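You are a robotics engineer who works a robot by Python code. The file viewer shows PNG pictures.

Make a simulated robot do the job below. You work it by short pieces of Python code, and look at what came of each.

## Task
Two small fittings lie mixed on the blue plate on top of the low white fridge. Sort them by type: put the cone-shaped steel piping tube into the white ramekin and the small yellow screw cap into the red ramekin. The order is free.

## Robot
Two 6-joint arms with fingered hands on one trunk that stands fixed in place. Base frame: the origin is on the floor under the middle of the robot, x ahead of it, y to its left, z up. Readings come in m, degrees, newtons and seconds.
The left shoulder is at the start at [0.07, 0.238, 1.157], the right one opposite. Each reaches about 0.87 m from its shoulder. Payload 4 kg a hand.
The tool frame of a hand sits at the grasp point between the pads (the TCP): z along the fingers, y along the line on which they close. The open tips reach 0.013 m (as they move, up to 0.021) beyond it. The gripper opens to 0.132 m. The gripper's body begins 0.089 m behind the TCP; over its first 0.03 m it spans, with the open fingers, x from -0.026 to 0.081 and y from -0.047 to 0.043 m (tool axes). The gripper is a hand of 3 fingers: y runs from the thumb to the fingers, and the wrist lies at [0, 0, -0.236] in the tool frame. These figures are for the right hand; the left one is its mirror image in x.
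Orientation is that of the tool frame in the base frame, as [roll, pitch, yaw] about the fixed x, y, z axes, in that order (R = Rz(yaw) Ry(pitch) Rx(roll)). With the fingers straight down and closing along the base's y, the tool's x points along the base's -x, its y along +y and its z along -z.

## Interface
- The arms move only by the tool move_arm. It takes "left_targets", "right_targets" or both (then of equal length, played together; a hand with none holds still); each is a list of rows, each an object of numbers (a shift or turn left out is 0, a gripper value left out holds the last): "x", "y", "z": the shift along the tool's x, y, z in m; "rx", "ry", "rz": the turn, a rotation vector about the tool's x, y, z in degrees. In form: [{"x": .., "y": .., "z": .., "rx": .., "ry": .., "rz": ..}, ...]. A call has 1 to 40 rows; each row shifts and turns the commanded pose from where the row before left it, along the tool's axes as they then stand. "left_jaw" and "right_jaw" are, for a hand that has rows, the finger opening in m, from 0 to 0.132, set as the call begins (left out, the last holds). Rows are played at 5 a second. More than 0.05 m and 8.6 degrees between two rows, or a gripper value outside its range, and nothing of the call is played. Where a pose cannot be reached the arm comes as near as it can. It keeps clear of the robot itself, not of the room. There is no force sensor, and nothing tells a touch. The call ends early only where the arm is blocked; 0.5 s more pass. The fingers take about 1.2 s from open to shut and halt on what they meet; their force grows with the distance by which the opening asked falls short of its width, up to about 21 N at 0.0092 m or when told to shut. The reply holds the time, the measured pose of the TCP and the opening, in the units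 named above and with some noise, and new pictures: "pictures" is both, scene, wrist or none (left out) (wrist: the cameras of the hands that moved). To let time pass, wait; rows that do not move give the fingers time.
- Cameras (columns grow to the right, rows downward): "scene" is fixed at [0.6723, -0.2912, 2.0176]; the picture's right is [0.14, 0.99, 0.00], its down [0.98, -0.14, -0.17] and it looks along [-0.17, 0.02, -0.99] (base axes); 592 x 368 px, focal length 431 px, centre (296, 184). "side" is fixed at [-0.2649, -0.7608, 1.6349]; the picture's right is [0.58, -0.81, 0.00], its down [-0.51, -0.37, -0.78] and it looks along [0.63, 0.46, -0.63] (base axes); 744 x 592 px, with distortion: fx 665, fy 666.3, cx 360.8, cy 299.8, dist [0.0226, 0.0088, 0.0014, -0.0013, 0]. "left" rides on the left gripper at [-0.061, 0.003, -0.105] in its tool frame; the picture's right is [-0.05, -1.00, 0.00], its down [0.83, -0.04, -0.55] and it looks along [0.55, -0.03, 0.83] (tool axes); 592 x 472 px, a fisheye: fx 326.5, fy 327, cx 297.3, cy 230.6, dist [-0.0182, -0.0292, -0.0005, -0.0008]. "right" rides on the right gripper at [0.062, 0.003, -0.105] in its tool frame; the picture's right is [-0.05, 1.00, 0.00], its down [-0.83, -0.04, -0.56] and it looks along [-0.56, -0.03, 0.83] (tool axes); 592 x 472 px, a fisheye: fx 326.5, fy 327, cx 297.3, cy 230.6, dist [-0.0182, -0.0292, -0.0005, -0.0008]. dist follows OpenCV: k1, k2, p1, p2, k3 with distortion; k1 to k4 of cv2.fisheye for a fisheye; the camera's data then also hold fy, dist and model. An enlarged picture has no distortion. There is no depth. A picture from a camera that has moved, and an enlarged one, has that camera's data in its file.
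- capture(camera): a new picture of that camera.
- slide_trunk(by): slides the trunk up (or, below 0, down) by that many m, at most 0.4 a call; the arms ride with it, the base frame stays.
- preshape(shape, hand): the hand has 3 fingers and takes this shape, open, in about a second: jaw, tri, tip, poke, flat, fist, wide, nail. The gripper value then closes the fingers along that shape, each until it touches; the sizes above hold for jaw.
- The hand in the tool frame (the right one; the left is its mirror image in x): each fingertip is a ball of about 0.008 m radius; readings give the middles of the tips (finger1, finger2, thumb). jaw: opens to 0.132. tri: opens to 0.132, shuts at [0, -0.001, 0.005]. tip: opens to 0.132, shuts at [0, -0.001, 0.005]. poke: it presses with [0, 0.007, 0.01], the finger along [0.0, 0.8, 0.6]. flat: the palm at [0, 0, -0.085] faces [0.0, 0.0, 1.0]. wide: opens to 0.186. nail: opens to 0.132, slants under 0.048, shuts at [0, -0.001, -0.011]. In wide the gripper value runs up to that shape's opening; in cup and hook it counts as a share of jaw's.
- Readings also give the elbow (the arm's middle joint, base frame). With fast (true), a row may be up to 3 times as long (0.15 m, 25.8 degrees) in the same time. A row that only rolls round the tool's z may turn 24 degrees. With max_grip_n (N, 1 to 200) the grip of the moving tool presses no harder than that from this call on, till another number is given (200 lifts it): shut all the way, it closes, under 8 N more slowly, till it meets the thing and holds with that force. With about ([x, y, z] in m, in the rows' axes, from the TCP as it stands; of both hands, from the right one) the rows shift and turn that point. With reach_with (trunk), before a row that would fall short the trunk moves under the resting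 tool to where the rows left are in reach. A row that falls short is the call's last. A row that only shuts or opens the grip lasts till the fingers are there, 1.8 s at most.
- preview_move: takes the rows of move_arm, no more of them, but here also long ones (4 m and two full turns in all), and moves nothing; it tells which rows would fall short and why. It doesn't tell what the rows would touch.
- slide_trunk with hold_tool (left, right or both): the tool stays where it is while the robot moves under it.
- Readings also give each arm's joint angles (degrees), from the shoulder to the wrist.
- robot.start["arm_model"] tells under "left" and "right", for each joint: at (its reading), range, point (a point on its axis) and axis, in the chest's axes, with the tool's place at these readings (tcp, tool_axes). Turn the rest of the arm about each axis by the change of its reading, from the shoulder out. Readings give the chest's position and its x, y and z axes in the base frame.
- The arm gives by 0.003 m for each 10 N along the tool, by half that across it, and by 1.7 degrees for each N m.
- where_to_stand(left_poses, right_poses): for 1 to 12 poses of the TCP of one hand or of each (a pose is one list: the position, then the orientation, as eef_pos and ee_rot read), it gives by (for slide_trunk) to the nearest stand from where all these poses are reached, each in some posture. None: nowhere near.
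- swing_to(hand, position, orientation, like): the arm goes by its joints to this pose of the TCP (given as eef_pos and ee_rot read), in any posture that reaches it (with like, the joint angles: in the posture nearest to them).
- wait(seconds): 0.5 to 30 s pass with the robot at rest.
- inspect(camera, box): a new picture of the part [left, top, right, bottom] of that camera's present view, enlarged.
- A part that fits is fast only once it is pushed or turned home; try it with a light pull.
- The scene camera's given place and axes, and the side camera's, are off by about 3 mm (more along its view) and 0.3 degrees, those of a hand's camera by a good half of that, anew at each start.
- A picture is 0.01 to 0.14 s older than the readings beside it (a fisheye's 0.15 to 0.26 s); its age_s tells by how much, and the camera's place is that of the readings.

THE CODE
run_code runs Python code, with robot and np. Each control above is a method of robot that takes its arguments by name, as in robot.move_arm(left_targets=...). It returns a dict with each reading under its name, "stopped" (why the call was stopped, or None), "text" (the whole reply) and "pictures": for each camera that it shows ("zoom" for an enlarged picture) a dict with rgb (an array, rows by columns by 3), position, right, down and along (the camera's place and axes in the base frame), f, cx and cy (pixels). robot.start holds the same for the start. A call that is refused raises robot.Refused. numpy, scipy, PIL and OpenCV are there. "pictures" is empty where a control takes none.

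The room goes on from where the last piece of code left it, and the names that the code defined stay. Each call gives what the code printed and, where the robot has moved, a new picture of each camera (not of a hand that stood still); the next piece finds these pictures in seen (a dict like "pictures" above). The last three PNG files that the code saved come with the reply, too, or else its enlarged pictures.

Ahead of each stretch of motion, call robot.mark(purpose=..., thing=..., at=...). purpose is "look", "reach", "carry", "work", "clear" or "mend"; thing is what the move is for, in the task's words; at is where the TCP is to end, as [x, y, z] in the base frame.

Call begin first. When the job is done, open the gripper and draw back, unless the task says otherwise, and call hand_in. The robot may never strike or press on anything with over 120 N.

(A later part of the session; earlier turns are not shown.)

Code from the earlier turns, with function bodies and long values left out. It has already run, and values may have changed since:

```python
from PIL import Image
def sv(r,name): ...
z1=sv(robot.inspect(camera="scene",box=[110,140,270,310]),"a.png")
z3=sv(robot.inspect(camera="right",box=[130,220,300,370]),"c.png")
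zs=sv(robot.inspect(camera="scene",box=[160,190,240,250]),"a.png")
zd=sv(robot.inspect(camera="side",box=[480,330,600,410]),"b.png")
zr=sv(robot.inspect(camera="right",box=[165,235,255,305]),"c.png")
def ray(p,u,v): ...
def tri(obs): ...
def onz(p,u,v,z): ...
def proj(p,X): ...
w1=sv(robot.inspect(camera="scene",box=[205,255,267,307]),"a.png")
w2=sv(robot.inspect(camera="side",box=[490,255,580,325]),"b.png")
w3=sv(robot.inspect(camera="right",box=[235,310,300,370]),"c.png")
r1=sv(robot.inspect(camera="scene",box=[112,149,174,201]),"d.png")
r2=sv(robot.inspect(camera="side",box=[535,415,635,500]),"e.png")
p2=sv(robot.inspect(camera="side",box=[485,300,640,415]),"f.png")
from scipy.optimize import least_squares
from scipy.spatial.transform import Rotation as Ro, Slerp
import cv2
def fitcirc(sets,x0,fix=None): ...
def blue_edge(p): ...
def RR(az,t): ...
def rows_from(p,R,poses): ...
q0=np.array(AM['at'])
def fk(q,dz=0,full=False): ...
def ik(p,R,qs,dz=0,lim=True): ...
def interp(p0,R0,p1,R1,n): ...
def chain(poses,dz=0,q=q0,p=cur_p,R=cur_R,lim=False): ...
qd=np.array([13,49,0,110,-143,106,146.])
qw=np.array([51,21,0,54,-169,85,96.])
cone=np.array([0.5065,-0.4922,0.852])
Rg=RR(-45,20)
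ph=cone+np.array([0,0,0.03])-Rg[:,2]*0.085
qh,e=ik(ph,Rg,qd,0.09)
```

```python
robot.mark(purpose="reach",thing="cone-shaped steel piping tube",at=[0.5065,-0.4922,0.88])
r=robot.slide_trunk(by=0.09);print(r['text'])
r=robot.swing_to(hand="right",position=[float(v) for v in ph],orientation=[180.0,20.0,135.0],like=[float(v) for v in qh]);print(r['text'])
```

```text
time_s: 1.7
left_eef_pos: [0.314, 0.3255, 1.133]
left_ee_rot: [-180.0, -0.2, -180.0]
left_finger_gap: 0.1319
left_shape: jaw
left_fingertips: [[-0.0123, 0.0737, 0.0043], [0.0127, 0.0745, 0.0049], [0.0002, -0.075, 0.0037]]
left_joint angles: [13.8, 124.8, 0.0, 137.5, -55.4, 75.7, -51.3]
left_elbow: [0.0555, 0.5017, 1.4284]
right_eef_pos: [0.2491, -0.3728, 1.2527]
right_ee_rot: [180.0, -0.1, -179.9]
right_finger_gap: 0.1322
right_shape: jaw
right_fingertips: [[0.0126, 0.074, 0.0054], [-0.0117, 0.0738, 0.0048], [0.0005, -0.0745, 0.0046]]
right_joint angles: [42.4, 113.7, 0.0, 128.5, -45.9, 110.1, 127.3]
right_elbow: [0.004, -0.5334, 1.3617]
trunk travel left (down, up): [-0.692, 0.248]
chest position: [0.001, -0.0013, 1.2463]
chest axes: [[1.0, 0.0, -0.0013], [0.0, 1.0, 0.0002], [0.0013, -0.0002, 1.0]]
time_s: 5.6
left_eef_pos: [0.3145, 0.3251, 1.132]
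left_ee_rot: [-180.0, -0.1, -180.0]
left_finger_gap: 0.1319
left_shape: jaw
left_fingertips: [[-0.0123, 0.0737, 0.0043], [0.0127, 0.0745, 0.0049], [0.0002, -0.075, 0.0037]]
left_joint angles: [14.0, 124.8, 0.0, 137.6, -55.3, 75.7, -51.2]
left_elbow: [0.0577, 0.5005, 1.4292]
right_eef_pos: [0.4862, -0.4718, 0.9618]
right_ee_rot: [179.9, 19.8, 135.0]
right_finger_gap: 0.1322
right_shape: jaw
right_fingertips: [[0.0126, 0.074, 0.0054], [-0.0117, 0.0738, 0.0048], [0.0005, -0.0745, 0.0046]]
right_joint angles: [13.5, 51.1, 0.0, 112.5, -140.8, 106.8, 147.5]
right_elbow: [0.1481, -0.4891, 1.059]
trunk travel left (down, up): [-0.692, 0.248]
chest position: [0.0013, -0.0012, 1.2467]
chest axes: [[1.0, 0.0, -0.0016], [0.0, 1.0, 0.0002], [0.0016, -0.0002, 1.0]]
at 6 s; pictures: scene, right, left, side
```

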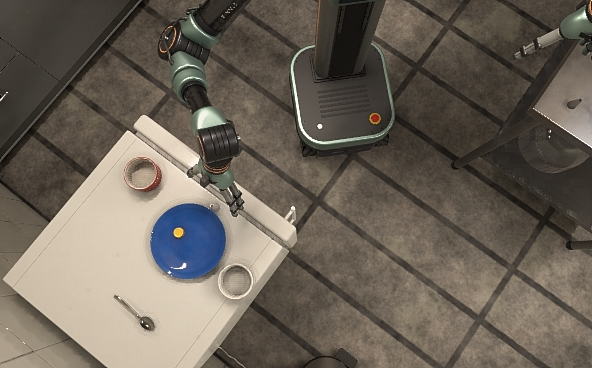

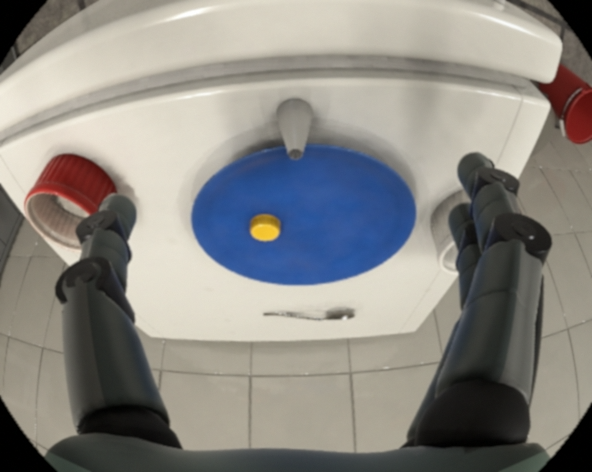

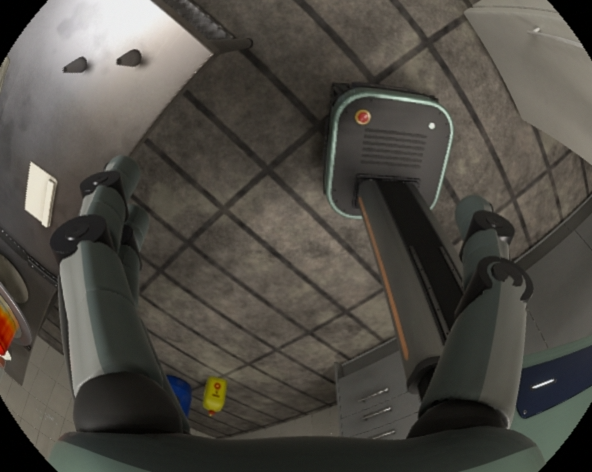

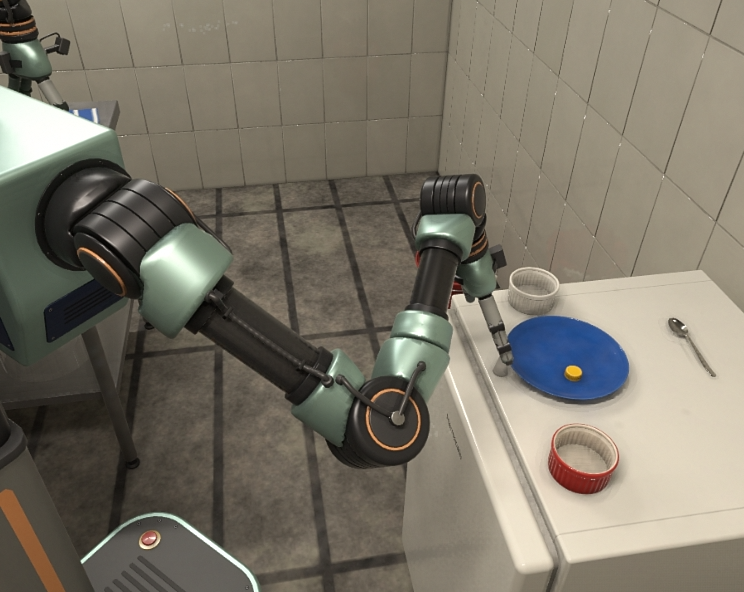

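```python
r_h=r
h1=sv(robot.inspect(camera="right",box=[250,85,340,175]),"a.png")
h2=sv(robot.inspect(camera="right",box=[180,130,430,300]),"b.png")
h3=sv(robot.inspect(camera="right",box=[235,198,295,258]),"c.png")
print(proj(h1,cone),proj(h1,[0.5067,-0.4921,0.8942]))
```

```text
a.png {'position': array([ 0.4236, -0.4035,  1.0403]), 'right': array([0.7409, 0.6712, 0.0197]), 'down': array([ 0.3871, -0.4509,  0.8042]), 'along': array([ 0.5487, -0.5882, -0.5941]), 'f': 1895.6, 'cx': 310.2, 'cy': 917.0, 'age_s': 0.239} (592, 592, 3)
b.png {'position': array([ 0.4236, -0.4035,  1.0403]), 'right': array([0.7409, 0.6712, 0.0197]), 'down': array([ 0.3871, -0.4509,  0.8042]), 'along': array([ 0.5487, -0.5882, -0.5941]), 'f': 704.0, 'cx': 275.3, 'cy': 334.7, 'age_s': 0.239} (592, 592, 3)
c.png {'position': array([ 0.4236, -0.4035,  1.0403]), 'right': array([0.7409, 0.6712, 0.0197]), 'down': array([ 0.3871, -0.4509,  0.8042]), 'along': array([ 0.5487, -0.5882, -0.5941]), 'f': 2208.4, 'cx': 517.8, 'cy': 314.1, 'age_s': 0.239} (592, 592, 3)
[293.6953 199.1672] [302.2101 450.8208]
at 6 s; pictures: a.png, b.png, c.png
```

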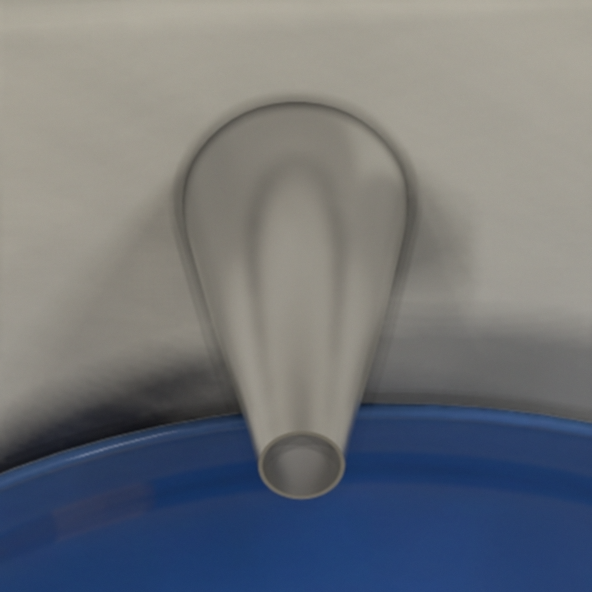

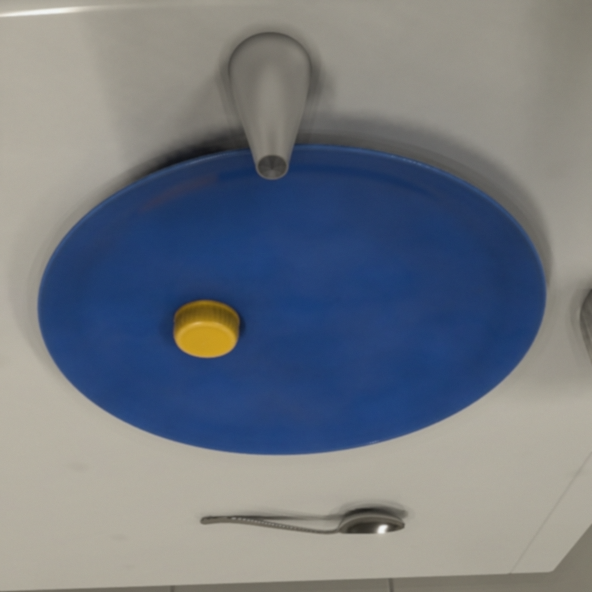

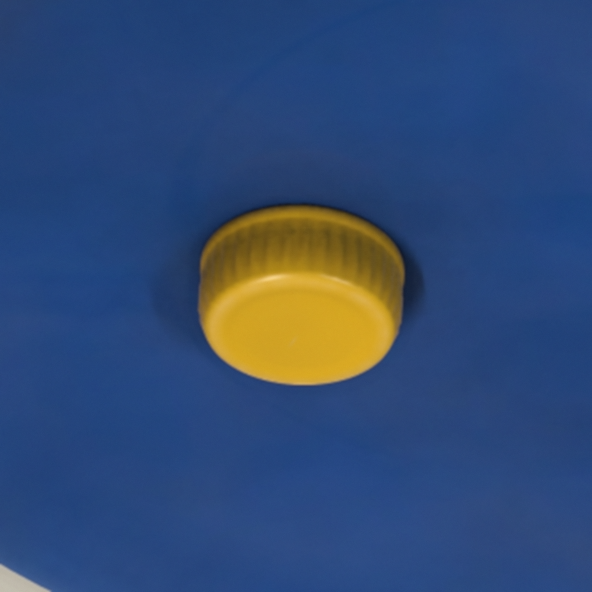

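```python
def camkey(p):
    pos=np.array(p['position'])
    if abs(pos[2]-2.0176)<1e-3: return 0,None
    if abs(pos[2]-1.6349)<1e-3: return 1,None
    return 2,tuple(np.round(pos,2))
def corr(p,c):
    k,_=camkey(p);C=np.column_stack([p['right'],p['down'],p['along']])
    d=c[k];C2=C@Ro.from_rotvec(np.radians(d[3:])).as_matrix()
    return dict(position=np.array(p['position'])+C@d[:3],right=C2[:,0],down=C2[:,1],along=C2[:,2],f=p['f'],cx=p['cx'],cy=p['cy'])
def sub(e,n=14):
    c=e.mean(0);a=np.arctan2(*(e-c).T);return np.array([e[np.argmin(np.abs(np.angle(np.exp(1j*(a-t)))))] for t in np.linspace(-np.pi,np.pi,n,endpoint=False)])
def blue_edge2(p):
    im=p['rgb'].astype(int); m=((im[...,2]-im[...,0])>25).astype(np.uint8)
    m=cv2.morphologyEx(m,cv2.MORPH_OPEN,np.ones((15,15),np.uint8))
    cs,_=cv2.findContours(m,cv2.RETR_EXTERNAL,cv2.CHAIN_APPROX_NONE); c=max(cs,key=len)
    return cv2.convexHull(c)[:,0,:]+0.5
PT={'tip':[(zs,370,95.5),(zd,149,187),(zr,419,296),(h1,302,466)],
    'cap':[(zs,163,262),(zd,581,297),(zr,117,394),(h3,299,331)]}
CI={'plate':[(p,sub(blue_edge2(p))) for p in (z1,p2,z3,h2)],
    'white':[(w1,[(292,73),(179,187),(292,302),(404,187)]),(w2,[(182,205),(553,258),(400,340)]),(w3,[(144,350),(295,268),(444,362)])],
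    'red':[(r1,[(281,56),(160,178),(275,291),(400,170)]),(r2,[(315,60),(607,290),(141,190)])],
    'base':[(zs,[(417,106),(390,133),(390,79)]),(zd,[(80,300),(130,337),(173,312)]),(zr,[(443,157),(403,192),(493,198)]),(h1,[(296,103),(184,205),(407,200),(215,138),(378,135)])],
    'capb':[(zd,[(523,320),(585,364),(633,328)]),(zr,[(122,336),(174,380)]),(h3,[(300,205),(200,265),(405,270)])]}
X0={'tip':[0.5067,-0.4921,0.8942],'cap':[0.562,-0.593,0.868],'plate':[0.587,-0.569,0.87,0.0995],'white':[0.7085,-0.454,0.894,0.04],'red':[0.396,-0.668,0.894,0.045],'base':[0.5065,-0.492,0.852,0.0125],'capb':[0.562,-0.593,0.857,0.015]}
def bundle():
    names=list(X0);idx={};n=18
    for k in names: idx[k]=slice(n,n+len(X0[k]));n+=len(X0[k])
    x0=np.r_[np.zeros(18),np.concatenate([X0[k] for k in names])]
    sig=np.array([[.003,.003,.005,.3,.3,.3]]*2+[[.0017]*3+[.17]*3])
    def res(x):
        c=x[:18].reshape(3,6);out=list((c/sig).ravel())
        for k,obs in PT.items():
            for p,u,v in obs:
                o,d=ray(corr(p,c),u,v);out+=list(np.cross(x[idx[k]]-o,d)/0.0006)
        for k,obs in CI.items():
            y=x[idx[k]]
            for p,ps in obs:
                pc=corr(p,c)
                for u,v in ps:
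                    X=onz(pc,u,v,y[2]);out.append((np.hypot(X[0]-y[0],X[1]-y[1])-y[3])/(0.0012 if k=='plate' else 0.0008))
        out+=list((x[idx['tip']][:2]-x[idx['base']][:2])/0.0002)
        out+=list((x[idx['cap']][:2]-x[idx['capb']][:2])/0.0005)
        return np.array(out)
    s=least_squares(res,x0,x_scale=np.r_[sig.ravel(),np.ones(n-18)*0.002])
    cov=np.linalg.inv(s.jac.T@s.jac);sd=np.sqrt(np.diag(cov))
    print('chi',np.sqrt(np.mean(s.fun**2)),np.abs(s.fun).max());print(s.x[:18].reshape(3,6))
    for k in names: print(k,s.x[idx[k]],sd[idx[k]])
    return s.x[:18].reshape(3,6),{k:s.x[idx[k]] for k in names}
CC,G=bundle()
print(r_h['right_eef_pos'])
pr=seen['right']; print({k:v for k,v in pr.items() if k!='rgb'})
```

```text
chi 0.31510838484989256 1.0319224173669792
[[-0.0006 -0.0002 -0.0008 -0.0328 -0.1143  0.1339]
 [ 0.0012 -0.0011  0.0007  0.1062  0.1579 -0.0777]
 [-0.0001  0.0012  0.0014 -0.1     0.1468 -0.1445]]
tip [ 0.5078 -0.4931  0.8977] [0.001  0.0013 0.002 ]
cap [ 0.5635 -0.5942  0.871 ] [0.001  0.0014 0.002 ]
plate [ 0.588  -0.5698  0.8741  0.0992] [0.001  0.0014 0.0019 0.0004]
white [ 0.7089 -0.4549  0.8999  0.0402] [0.0014 0.0015 0.0021 0.0003]
red [ 0.3964 -0.6702  0.8999  0.0448] [0.0011 0.0015 0.0021 0.0004]
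base [ 0.5078 -0.4931  0.8552  0.0122] [0.001  0.0013 0.0022 0.0003]
capb [ 0.5636 -0.5945  0.8612  0.0139] [0.001  0.0015 0.0021 0.0004]
[0.4862, -0.4718, 0.9618]
{'position': array([ 0.4236, -0.4035,  1.0403]), 'right': array([0.7409, 0.6712, 0.0197]), 'down': array([ 0.3871, -0.4509,  0.8042]), 'along': array([ 0.5487, -0.5882, -0.5941]), 'f': 326.5, 'cx': 297.3, 'cy': 230.6, 'fy': 327.0, 'dist': array([-0.0182, -0.0292, -0.0005, -0.0008]), 'model': 'fisheye', 'age_s': 0.239}
at 6 s; pictures: none, as the robot has not moved
```

```python
from PIL import ImageDraw
def pose(r): return np.array(r['right_eef_pos']),Ro.from_euler('xyz',r['right_ee_rot'],degrees=True).as_matrix()
def tipsW(r):
    p,R=pose(r);return [p+R@np.array(t) for t in r['right_fingertips']]
def overlay(p,balls,circles=(),c=None):
    pc=corr(p,CC if c is None else c);im=Image.fromarray(p['rgb']).convert('RGB');d=ImageDraw.Draw(im)
    for X,rad in balls:
        v=X-pc['position'];v/=np.linalg.norm(v);a=np.cross(v,[0.3,0.2,1]);a/=np.linalg.norm(a);b=np.cross(v,a)
        for t in np.linspace(0,2*np.pi,40): 
            u=proj(pc,X+rad*(a*np.cos(t)+b*np.sin(t)));d.point([u[0],u[1]],fill=(255,0,0));d.point([u[0]+1,u[1]],fill=(255,0,0))
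    for y in circles:
        for t in np.linspace(0,2*np.pi,60):
            u=proj(pc,np.array([y[0]+y[3]*np.cos(t),y[1]+y[3]*np.sin(t),y[2]]));d.point([u[0],u[1]],fill=(0,255,0));d.point([u[0]+1,u[1]],fill=(0,255,0))
    return im
T=tipsW(r_h);B=[(t,0.008) for t in T]
g=lambda cam,box: robot.inspect(camera=cam,box=box)['pictures']['zoom']
f1=g("scene",[175,160,265,225]);f2=g("side",[470,320,540,390]);f3=g("right",[430,135,530,245]);f4=g("right",[80,175,160,255])
overlay(f1,B).save('a.png');overlay(f2,B).save('b.png')
Image.fromarray(np.hstack([np.array(overlay(f4,B)),np.array(overlay(f3,B))])).save('c.png')
```

```text
at 6 s; pictures: a.png, b.png, c.png
```

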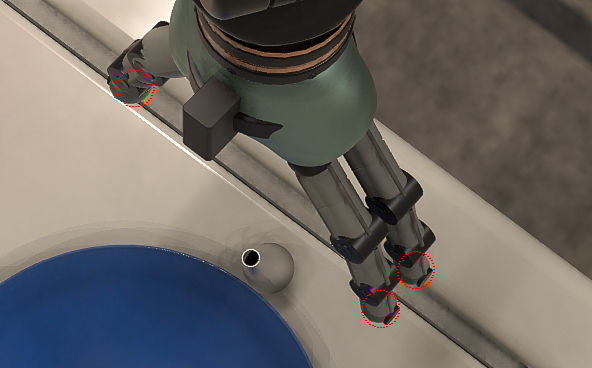

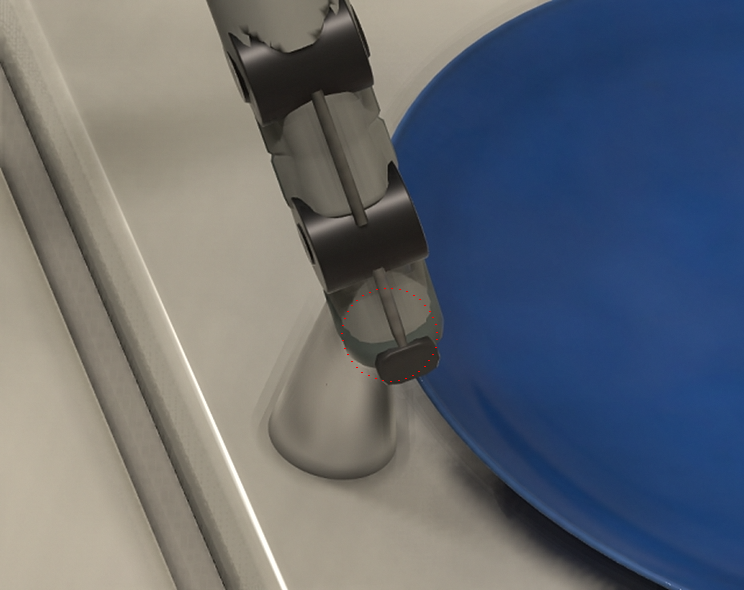

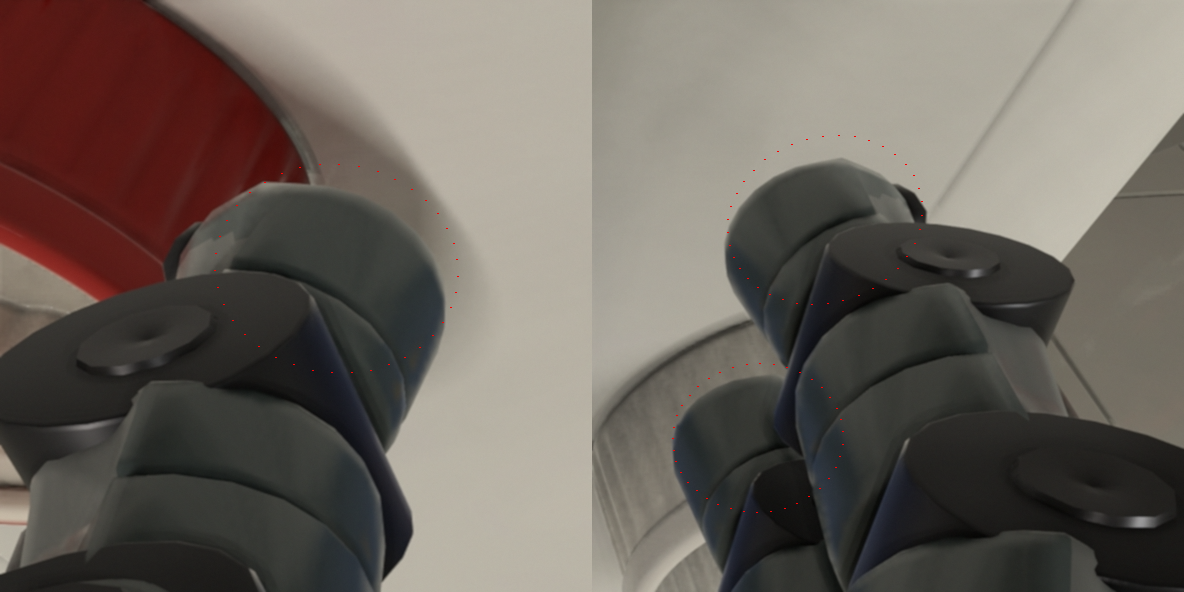

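```python
cur_p=ph.copy();cur_R=Rg.copy()
def go(poses,**kw):
    global cur_p,cur_R
    rows=rows_from(cur_p,cur_R,poses)
    r=robot.move_arm(right_targets=rows,**kw)
    cur_p=np.array(poses[-1][0],float);cur_R=poses[-1][1]
    p,R=pose(r)
    print('t',r['time_s'],'stopped',r['stopped'],'pos',p,'err',p-cur_p,'rot err',Ro.from_matrix(cur_R.T@R).as_rotvec(degrees=True),'gap',r['right_finger_gap'],'\ntips',r['right_fingertips'],'\nW',np.array(tipsW(r)).round(4).tolist(),'\nq',r['right_joint angles'],'chest',r['chest position'])
    return r
def ease(p1,R1,n,p0=None,R0=None):
    p0=cur_p if p0 is None else np.array(p0);R0=cur_R if R0 is None else R0
    sl=Slerp([0,1],Ro.from_matrix([R0,R1]));S=np.arange(1,n+1)/n;S=0.5*S+0.5*(3*S**2-2*S**3)
    return [(p0+(np.array(p1)-p0)*s,sl(min(s,1)).as_matrix()) for s in S]
gp=np.array([0.5078,-0.4931,0.882])-Rg@np.array([0,0.002,0.0045])
print(gp)
r=go(ease(gp-Rg[:,2]*0.025,Rg,7),right_jaw=0.036)
r_m=r
m1=sv(robot.inspect(camera="right",box=[200,90,400,290]),"a.png")
overlay(m1,[(t,0.008) for t in tipsW(r)],[G['base'],list(G['tip'])+[0.0042],G['plate']]).save('a.png')
m2=g("side",[465,315,545,395]);overlay(m2,[(t,0.008) for t in tipsW(r)],[G['base'],G['plate']]).save('b.png')
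m3=g("scene",[175,170,255,230]);overlay(m3,[(t,0.008) for t in tipsW(r)],[G['base'],G['plate']]).save('c.png')
```

```text
[ 0.5053 -0.4934  0.8862]
t 7.5 stopped None pos [ 0.4982 -0.4881  0.9091] err [-0.0011 -0.0007 -0.0006] rot err [-0.1     0.2     0.0002] gap 0.0377 
tips [[0.0123, 0.0275, 0.0061], [-0.0127, 0.0269, 0.0055], [0.0004, -0.0293, 0.0051]] 
W [[0.5109, -0.4619, 0.8992], [0.527, -0.4788, 0.9083], [0.4785, -0.5098, 0.9041]] 
q [11.0, 46.8, 0.0, 105.5, -146.5, 99.6, 142.6] chest [0.0015, -0.0012, 1.2467]
a.png {'position': array([ 0.4366, -0.4198,  0.9867]), 'right': array([0.7399, 0.6724, 0.0196]), 'down': array([ 0.3884, -0.451 ,  0.8035]), 'along': array([ 0.5492, -0.587 , -0.595 ]), 'f': 867.2, 'cx': 287.3, 'cy': 421.4, 'age_s': 0.252} (592, 592, 3)
at 7 s; pictures: scene, right, side, a.png, b.png, c.png
```

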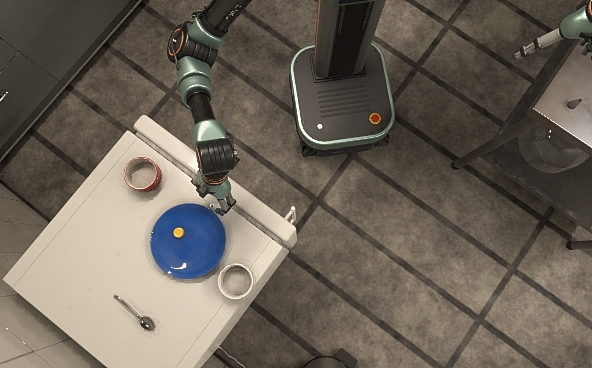

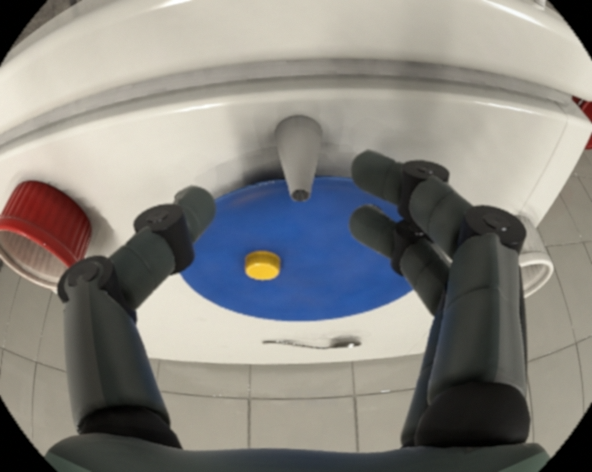

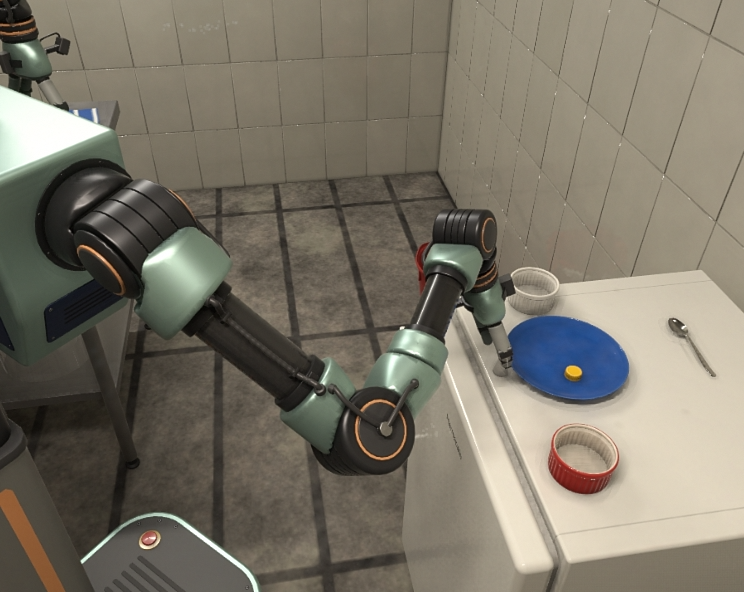

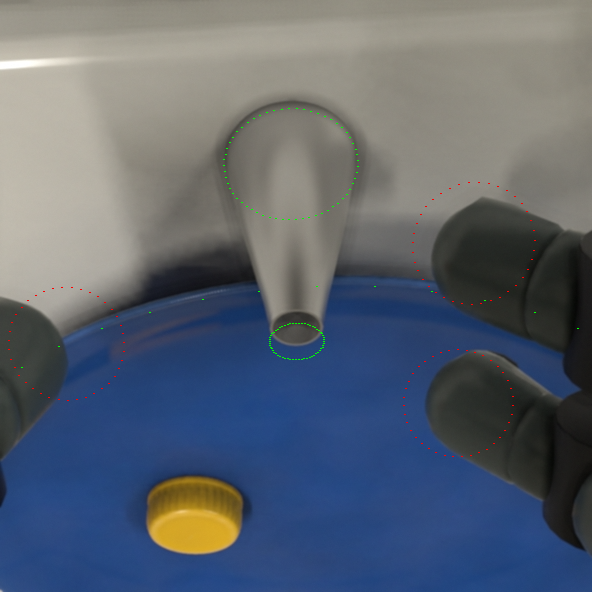

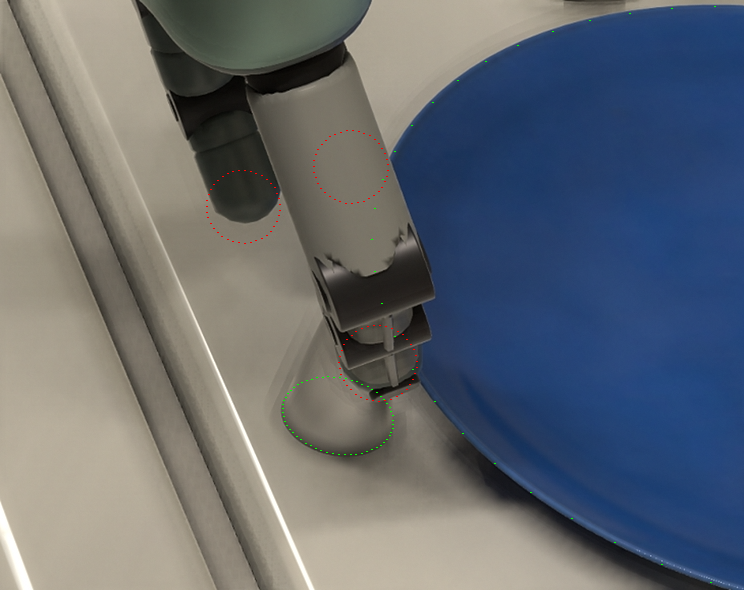

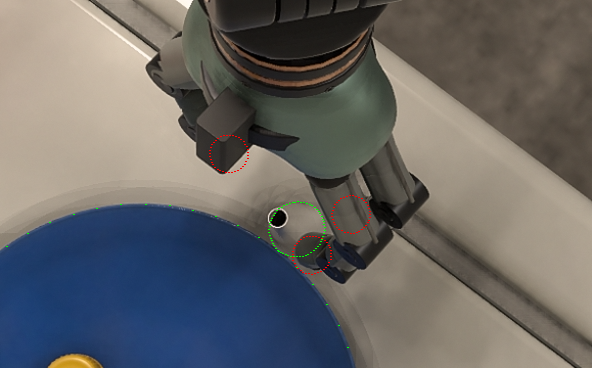

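```python
r=robot.wait(seconds=0.5);r_m=r;print(r['right_eef_pos'],r['right_fingertips'],r['right_finger_gap'])
B=[(t,0.008) for t in tipsW(r)]
m1=g("right",[200,90,400,290]);overlay(m1,B,[G['base'],list(G['tip'])+[0.0042],G['plate']]).save('a.png')
m4=g("right",[40,150,240,350]);m5=g("right",[340,130,560,350])
overlay(m4,B).save('b.png');overlay(m5,B).save('c.png')
```

```text
[0.4982, -0.4882, 0.9092] [[0.0119, 0.0257, 0.0047], [-0.0116, 0.0265, 0.0063], [-0.0002, -0.0266, 0.004]] 0.0355
at 8 s; pictures: scene, side, a.png, b.png, c.png
```

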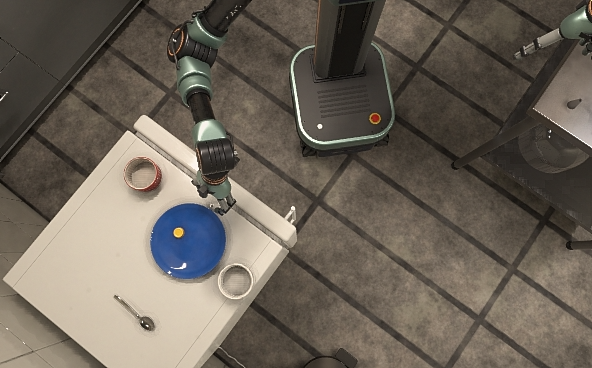

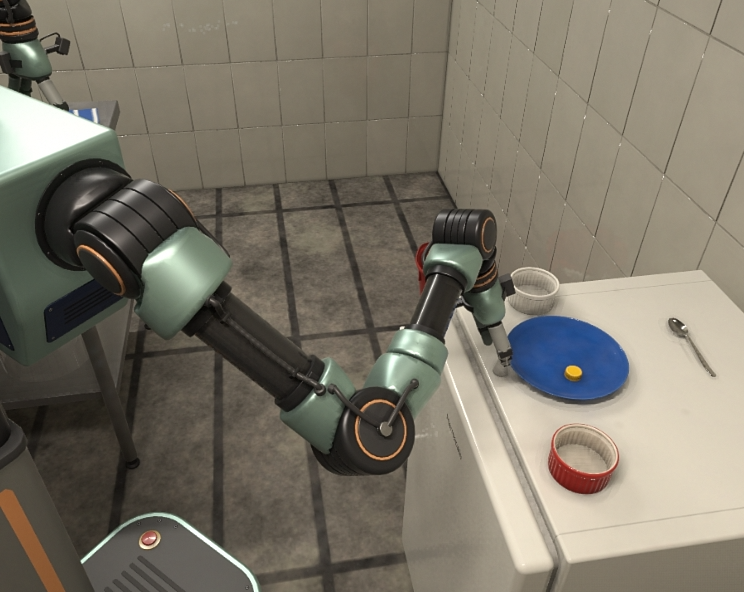

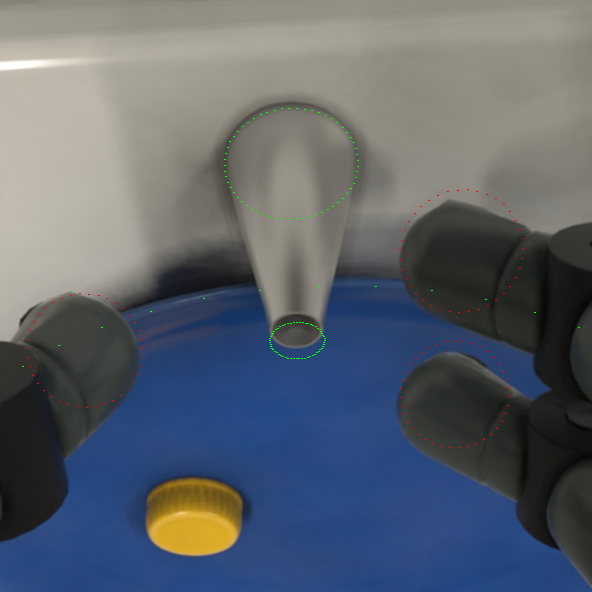

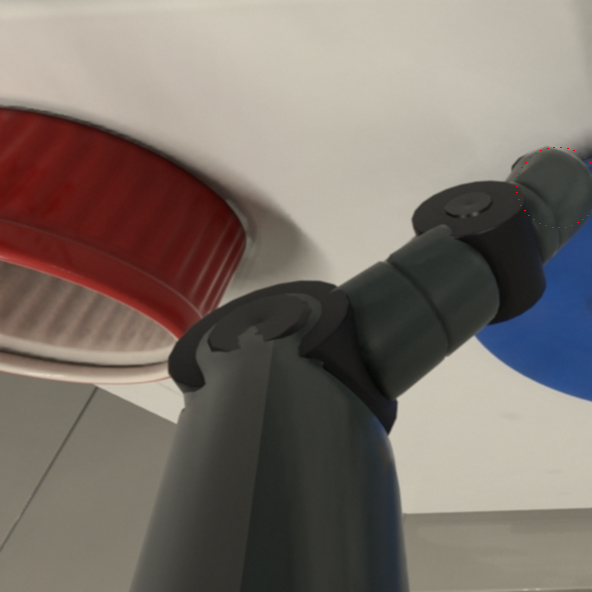

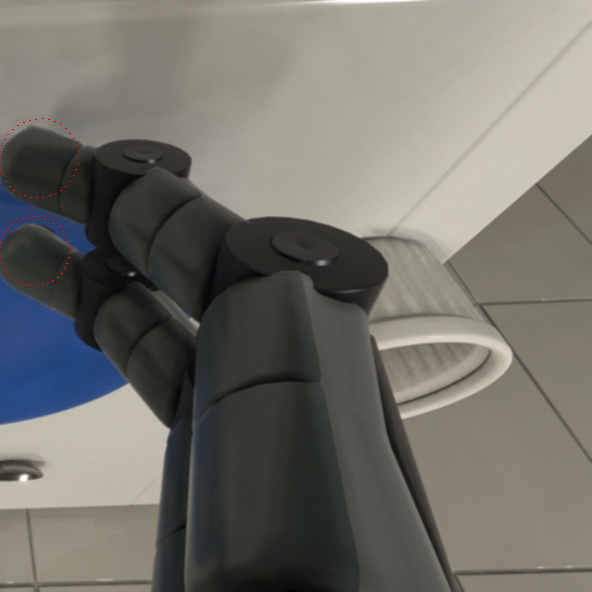

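```python
PT['tip'].append((m1,296.5,330));PT['cap'].append((m1,194,528))
CI['base'].append((m1,[(291,103),(226,160),(358,160),(243,120),(340,120)]))
CI['capb'].append((m1,[(194,478),(146,512),(243,512)]))
CI['plate'].append((m1,[(120,313),(200,291),(250,283),(370,278),(410,280)]))
CI['white'].append((m5,[(494,352),(440,335),(450,394)]))
CC,G=bundle()
p,R=pose(r_m)
def onx(pic,u,v,x):
    o,d=ray(corr(pic,CC),u,v);o=R.T@(o-p);d=R.T@d;return o+d*(x-o[0])/d[0]
print('thumb DIP',onx(m4,468,205,0.011),onx(m4,413,218,0.010),'PIP',onx(m4,262,322,0.013),onx(m4,168,365,0.012))
print('f1 DIP',onx(m5,142,153,0.022),onx(m5,191,160,0.021),'PIP',onx(m5,305,247,0.024),onx(m5,387,268,0.023))
```

```text
chi 0.627847491200094 2.365706227164437
[[-0.0003  0.0001 -0.0037 -0.048  -0.1693  0.1028]
 [ 0.0013 -0.0004 -0.0021 -0.0654  0.1928 -0.1749]
 [-0.0012  0.0019  0.0017  0.2485  0.0857 -0.1998]]
tip [ 0.5081 -0.4954  0.8938] [0.001  0.0012 0.0018]
cap [ 0.564  -0.5971  0.8664] [0.001  0.0013 0.0018]
plate [ 0.5884 -0.5724  0.8704  0.0997] [0.001  0.0013 0.0018 0.0003]
white [ 0.7107 -0.4566  0.894   0.0406] [0.0014 0.0014 0.0018 0.0003]
red [ 0.3961 -0.6734  0.8964  0.045 ] [0.001  0.0014 0.0019 0.0004]
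base [ 0.508  -0.4954  0.8508  0.0124] [0.001  0.0012 0.0019 0.0002]
capb [ 0.5641 -0.5975  0.8572  0.0141] [0.001  0.0013 0.0018 0.0003]
thumb DIP [ 0.011  -0.0351 -0.0211] [ 0.01   -0.0435 -0.0227] PIP [ 0.013  -0.0494 -0.05  ] [ 0.012  -0.057  -0.0555]
f1 DIP [ 0.022   0.0366 -0.0186] [ 0.021   0.044  -0.0199] PIP [ 0.024   0.0434 -0.0514] [ 0.023   0.0505 -0.0546]
at 8 s; pictures: none, as the robot has not moved
```

```python
s1=g("side",[475,325,525,385]);s2=g("scene",[195,190,245,222])
C1=np.array([[-0.0006,-0.0002,-0.0008,-0.0328,-0.1143,0.1339],[0.0012,-0.0011,0.0007,0.1062,0.1579,-0.0777],[-0.0001,0.0012,0.0014,-0.1,0.1468,-0.1445]])
Image.fromarray(np.hstack([np.array(overlay(s1,B,c=C1)),np.array(overlay(s1,B))])).save('a.png')
Image.fromarray(np.hstack([np.array(overlay(s2,B,c=C1)),np.array(overlay(s2,B))])).save('b.png')
for c in (C1,CC): print([proj(corr(s1,c),t) for t,_ in B],[proj(corr(s2,c),t) for t,_ in B])
print(s1['f'],s2['f'])
```

```text
[array([253.2286, 177.7367]), array([388.4264, 130.9669]), array([425.797, 368.496])] [array([333.2526, 166.2237]), array([268.46  , 244.8302]), array([118.758 ,  65.2749])]
[array([244.2311, 154.5441]), array([379.1239, 108.1405]), array([415.6522, 344.7368])] [array([338.9332, 162.3365]), array([274.3001, 240.6677]), array([125.1208,  61.5431])]
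6560.3 4957.2
at 8 s; pictures: a.png, b.png
```

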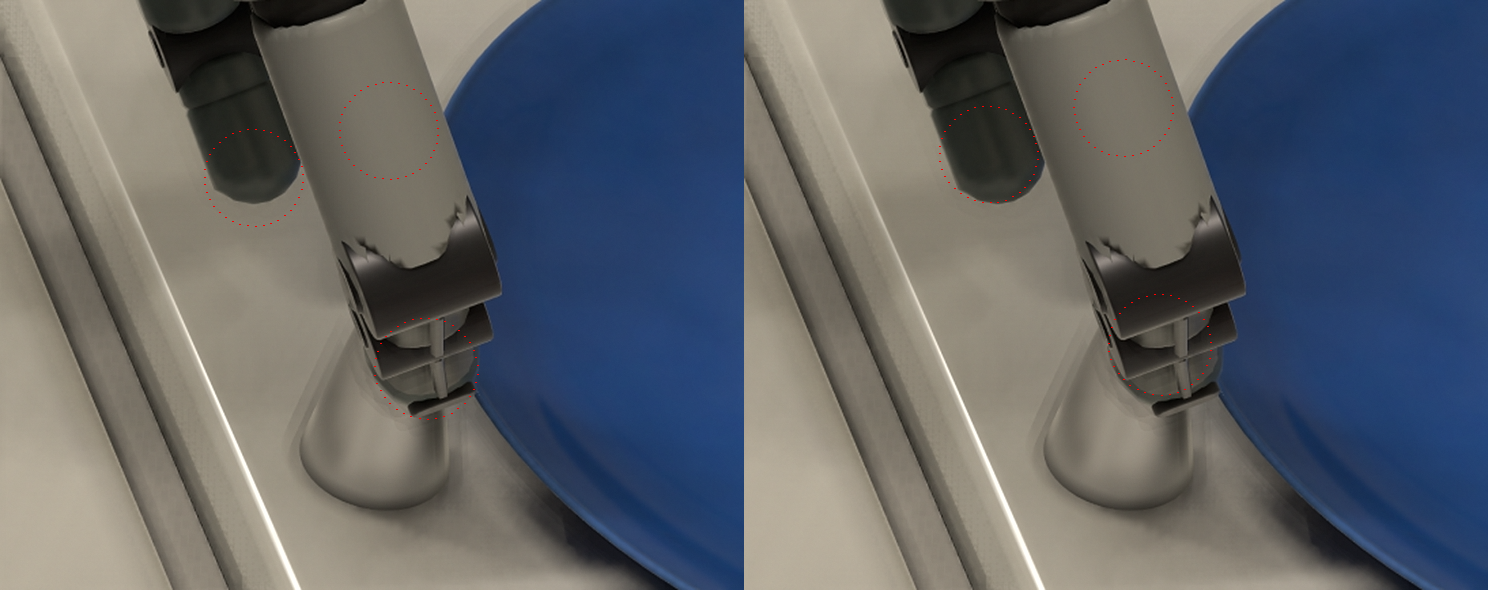

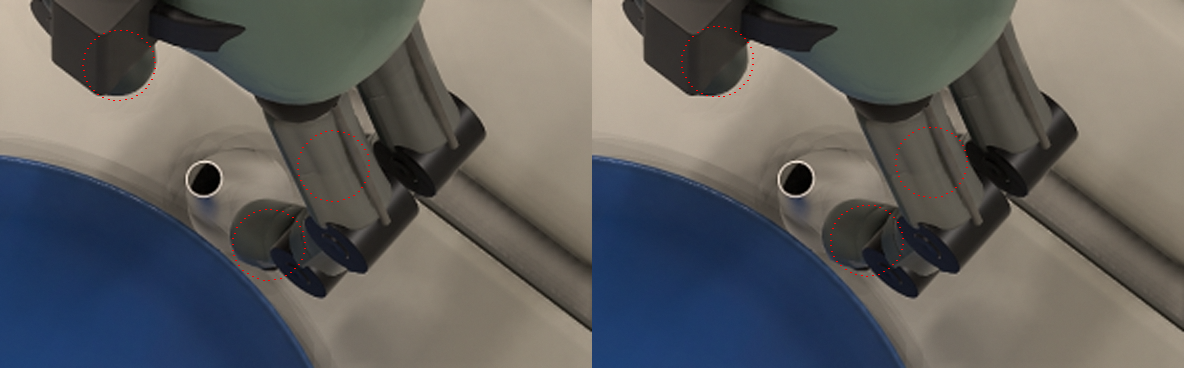

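```python
T=tipsW(r_m)
KN=[(s1,251,157,T[0]),(s1,427,352,T[2]),(s2,266,235,T[1]),(s2,120,61,T[2]),(m1,461,258,T[0]),(m1,454,402,T[1]),(m1,81,351,T[2])]
def bundle2():
    names=list(X0);idx={}
    keys=sorted({camkey(o[0])[1] for v in list(PT.values())+list(CI.values()) for o in v if camkey(o[0])[0]==2})
    n=18+6*len(keys);m=n
    for k in names: idx[k]=slice(n,n+len(X0[k]));n+=len(X0[k])
    x0=np.r_[np.zeros(m),np.concatenate([X0[k] for k in names])]
    sig=np.array([[.003,.003,.005,.3,.3,.3]]*2+[[.0017]*3+[.17]*3]+[[.0007]*3+[.12]*3]*len(keys))
    def res(x):
        c=x[:m].reshape(-1,6);out=list((c/sig).ravel())
        def cc(p):
            k,kk=camkey(p);d=c[:3].copy()
            if k==2 and kk in keys: d[2]+=c[3+keys.index(kk)]
            return corr(p,d)
        for k,obs in PT.items():
            for p,u,v in obs:
                o,d=ray(cc(p),u,v);out+=list(np.cross(x[idx[k]]-o,d)/0.0005)
        for p,u,v,X in KN:
            o,d=ray(corr(p,c[:3]),u,v);out+=list(np.cross(X-o,d)/0.001)
        for k,obs in CI.items():
            y=x[idx[k]]
            for p,ps in obs:
                pc=cc(p)
                for u,v in ps:
                    X=onz(pc,u,v,y[2]);out.append((np.hypot(X[0]-y[0],X[1]-y[1])-y[3])/(0.0012 if k=='plate' else 0.0007))
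        out+=list((x[idx['tip']][:2]-x[idx['base']][:2])/0.0002)
        out+=list((x[idx['cap']][:2]-x[idx['capb']][:2])/0.0005)
        return np.array(out)
    s=least_squares(res,x0,x_scale=np.r_[sig.ravel(),np.ones(n-m)*0.002])
    cov=np.linalg.inv(s.jac.T@s.jac);sd=np.sqrt(np.diag(cov))
    print('chi',np.sqrt(np.mean(s.fun**2)),np.abs(s.fun).max());print(keys);print(s.x[:m].reshape(-1,6))
    for k in names: print(k,s.x[idx[k]],sd[idx[k]])
    return s.x[:18].reshape(3,6),{k:s.x[idx[k]] for k in names}
CC,G=bundle2()
```

```text
chi 0.42976492074116884 1.928139831796161
[(np.float64(0.19), np.float64(-0.37), np.float64(1.27)), (np.float64(0.42), np.float64(-0.4), np.float64(1.04)), (np.float64(0.44), np.float64(-0.42), np.float64(0.99))]
[[-0.0003  0.0002 -0.0024 -0.0732 -0.0999  0.1179]
 [ 0.001  -0.0005 -0.0015 -0.0042  0.1581 -0.0619]
 [ 0.0003  0.0008  0.0019  0.0931  0.0665 -0.0456]
 [ 0.0003 -0.      0.0001 -0.015   0.0444 -0.0727]
 [-0.0001 -0.0005  0.0007  0.1291  0.0112 -0.0079]
 [-0.0001  0.0004 -0.0005 -0.0539 -0.0212  0.0669]]
tip [ 0.5087 -0.4937  0.8936] [0.0006 0.0005 0.0009]
cap [ 0.5644 -0.5953  0.8662] [0.0007 0.0006 0.0009]
plate [ 0.5892 -0.5708  0.8697  0.0996] [0.0007 0.0006 0.0009 0.0003]
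white [ 0.7109 -0.4552  0.895   0.0406] [0.001  0.0007 0.001  0.0003]
red [ 0.3968 -0.6716  0.8957  0.045 ] [0.0008 0.0008 0.0012 0.0003]
base [ 0.5086 -0.4937  0.8507  0.0123] [0.0006 0.0005 0.001  0.0002]
capb [ 0.5644 -0.5958  0.8574  0.0143] [0.0007 0.0007 0.001  0.0003]
at 8 s; pictures: none, as the robot has not moved
```

```python
cur_p=np.array([0.4982,-0.48815,0.90915])
gp=np.array([0.5086,-0.4937,0.8778])-Rg@np.array([0,0.002,0.0048])
print(gp)
r=go(ease(gp,Rg,4))
zero=[dict(x=0.0)]
r=robot.move_arm(right_targets=zero,right_jaw=0.0,max_grip_n=4)
print(r['text'])
r_g=r
B=[(t,0.008) for t in tipsW(r)]
k1=g("right",[200,90,400,290]);overlay(k1,B,[G['base'],list(G['tip'])+[0.0042],G['plate']]).save('a.png')
k2=g("side",[470,325,535,395]);overlay(k2,B,[G['base'],G['plate']]).save('b.png')
```

```text
[ 0.506  -0.494   0.8823]
t 9.2 stopped None pos [ 0.5068 -0.4943  0.8815] err [ 0.0008 -0.0003 -0.0008] rot err [-0.2     0.3     0.0005] gap 0.0355 
tips [[0.0119, 0.0257, 0.0047], [-0.0116, 0.0265, 0.0063], [-0.0002, -0.0266, 0.004]] 
W [[0.5182, -0.4693, 0.8731], [0.5348, -0.4847, 0.8796], [0.4891, -0.5142, 0.8777]] 
q [10.7, 43.8, 0.0, 101.2, -149.9, 96.1, 139.8] chest [0.0015, -0.0012, 1.2467]
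time_s: 10.8
left_eef_pos: [0.3146, 0.3251, 1.132]
left_ee_rot: [-180.0, -0.1, -180.0]
left_finger_gap: 0.1319
left_shape: jaw
left_fingertips: [[-0.0123, 0.0737, 0.0043], [0.0127, 0.0745, 0.0049], [0.0002, -0.075, 0.0037]]
left_joint angles: [14.0, 124.8, 0.0, 137.6, -55.3, 75.7, -51.2]
left_elbow: [0.0577, 0.5005, 1.4292]
right_eef_pos: [0.5069, -0.4915, 0.8832]
right_ee_rot: [179.9, 19.8, 134.9]
right_finger_gap: 0.0052
right_shape: jaw
right_fingertips: [[0.0122, 0.0123, 0.006], [-0.0116, 0.0108, 0.0046], [-0.0002, -0.0112, 0.0044]]
right_joint angles: [10.8, 43.7, 0.0, 101.3, -150.0, 96.2, 139.8]
right_elbow: [0.1426, -0.455, 1.0262]
right joints allow a turn about the tool's z of: [30.0, -310.0]
trunk travel left (down, up): [-0.692, 0.248]
chest position: [0.0014, -0.0011, 1.2467]
chest axes: [[1.0, 0.0, -0.0016], [0.0, 1.0, 0.0001], [0.0016, -0.0001, 1.0]]
at 11 s; pictures: scene, right, side, a.png, b.png
```

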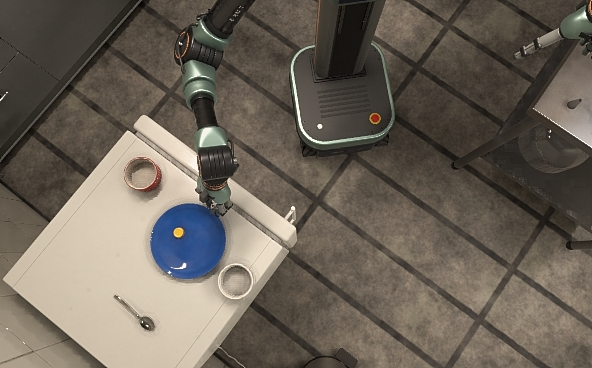

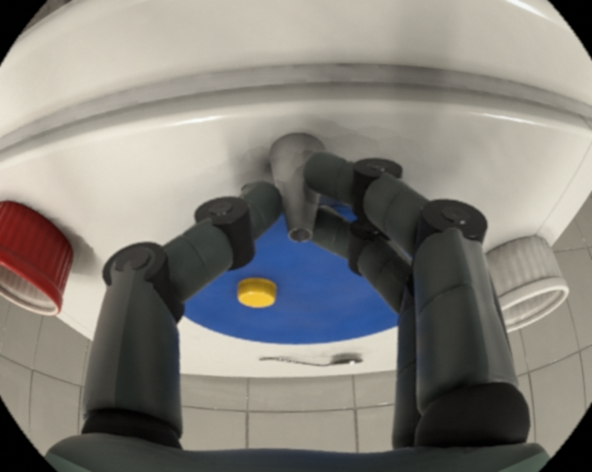

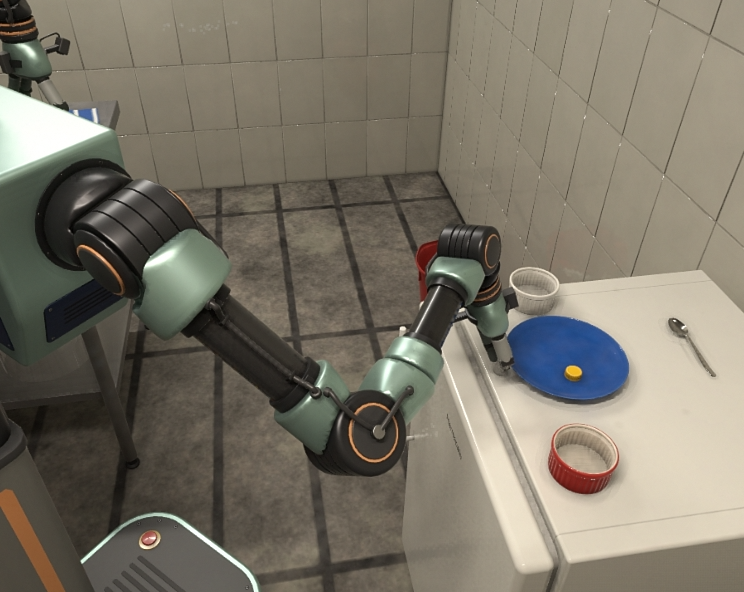

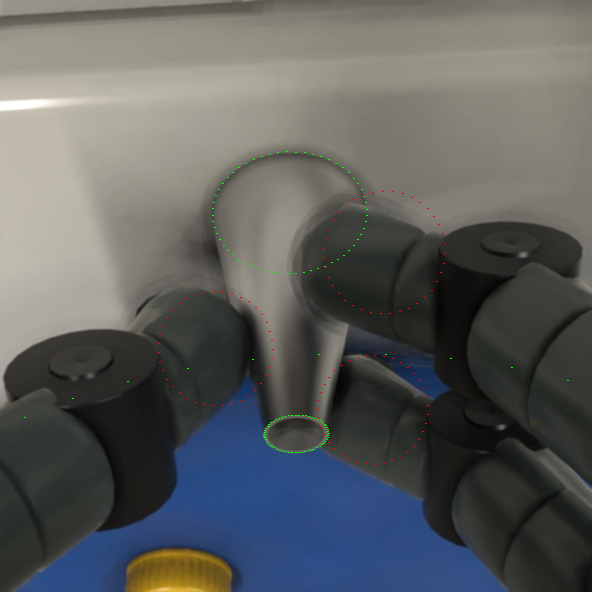

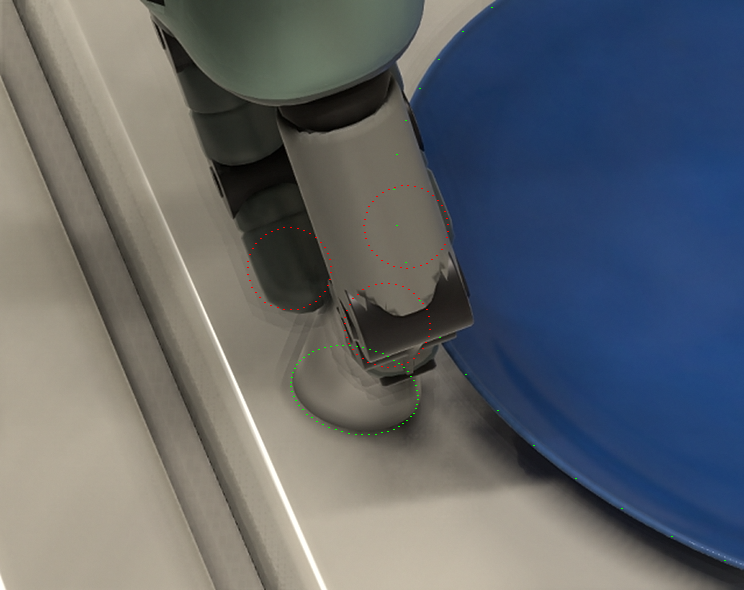

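```python
print(k1['position'],pose(r_g)[0]+pose(r_g)[1]@np.array([0.062,0.003,-0.105]))
robot.mark(purpose="carry",thing="cone-shaped steel piping tube",at=[0.711,-0.455,0.889])
p0=cur_p.copy()
out=np.array([-0.707,0.707,0])
P=[(p0+out*a+np.array([0,0,b]),Rg) for a,b in [(0.002,0.004),(0.005,0.012),(0.008,0.022),(0.009,0.034),(0.008,0.046)]]
r=go(P)
B=[(t,0.008) for t in tipsW(r)]
k3=g("right",[200,90,400,290]);overlay(k3,B).save('a.png')
k4=g("side",[460,300,535,390]);overlay(k4,B,[G['base'],G['plate']]).save('b.png')
r_l=r
```

```text
[ 0.4434 -0.426   0.9603] [ 0.4426 -0.423   0.961 ]
t 12.3 stopped None pos [ 0.5004 -0.4879  0.9291] err [0.     0.0004 0.0008] rot err [-0.066   0.1999  0.0942] gap 0.0047 
tips [[0.0119, 0.012, 0.0045], [-0.0116, 0.0108, 0.0046], [0.0002, -0.0099, 0.0038]] 
W [[0.5021, -0.4726, 0.9209], [0.5169, -0.4891, 0.9287], [0.4942, -0.4957, 0.9254]] 
q [13.1, 47.7, 0.0, 106.1, -145.3, 102.0, 142.7] chest [0.0014, -0.0012, 1.2467]
at 12 s; pictures: scene, right, side, a.png, b.png
```

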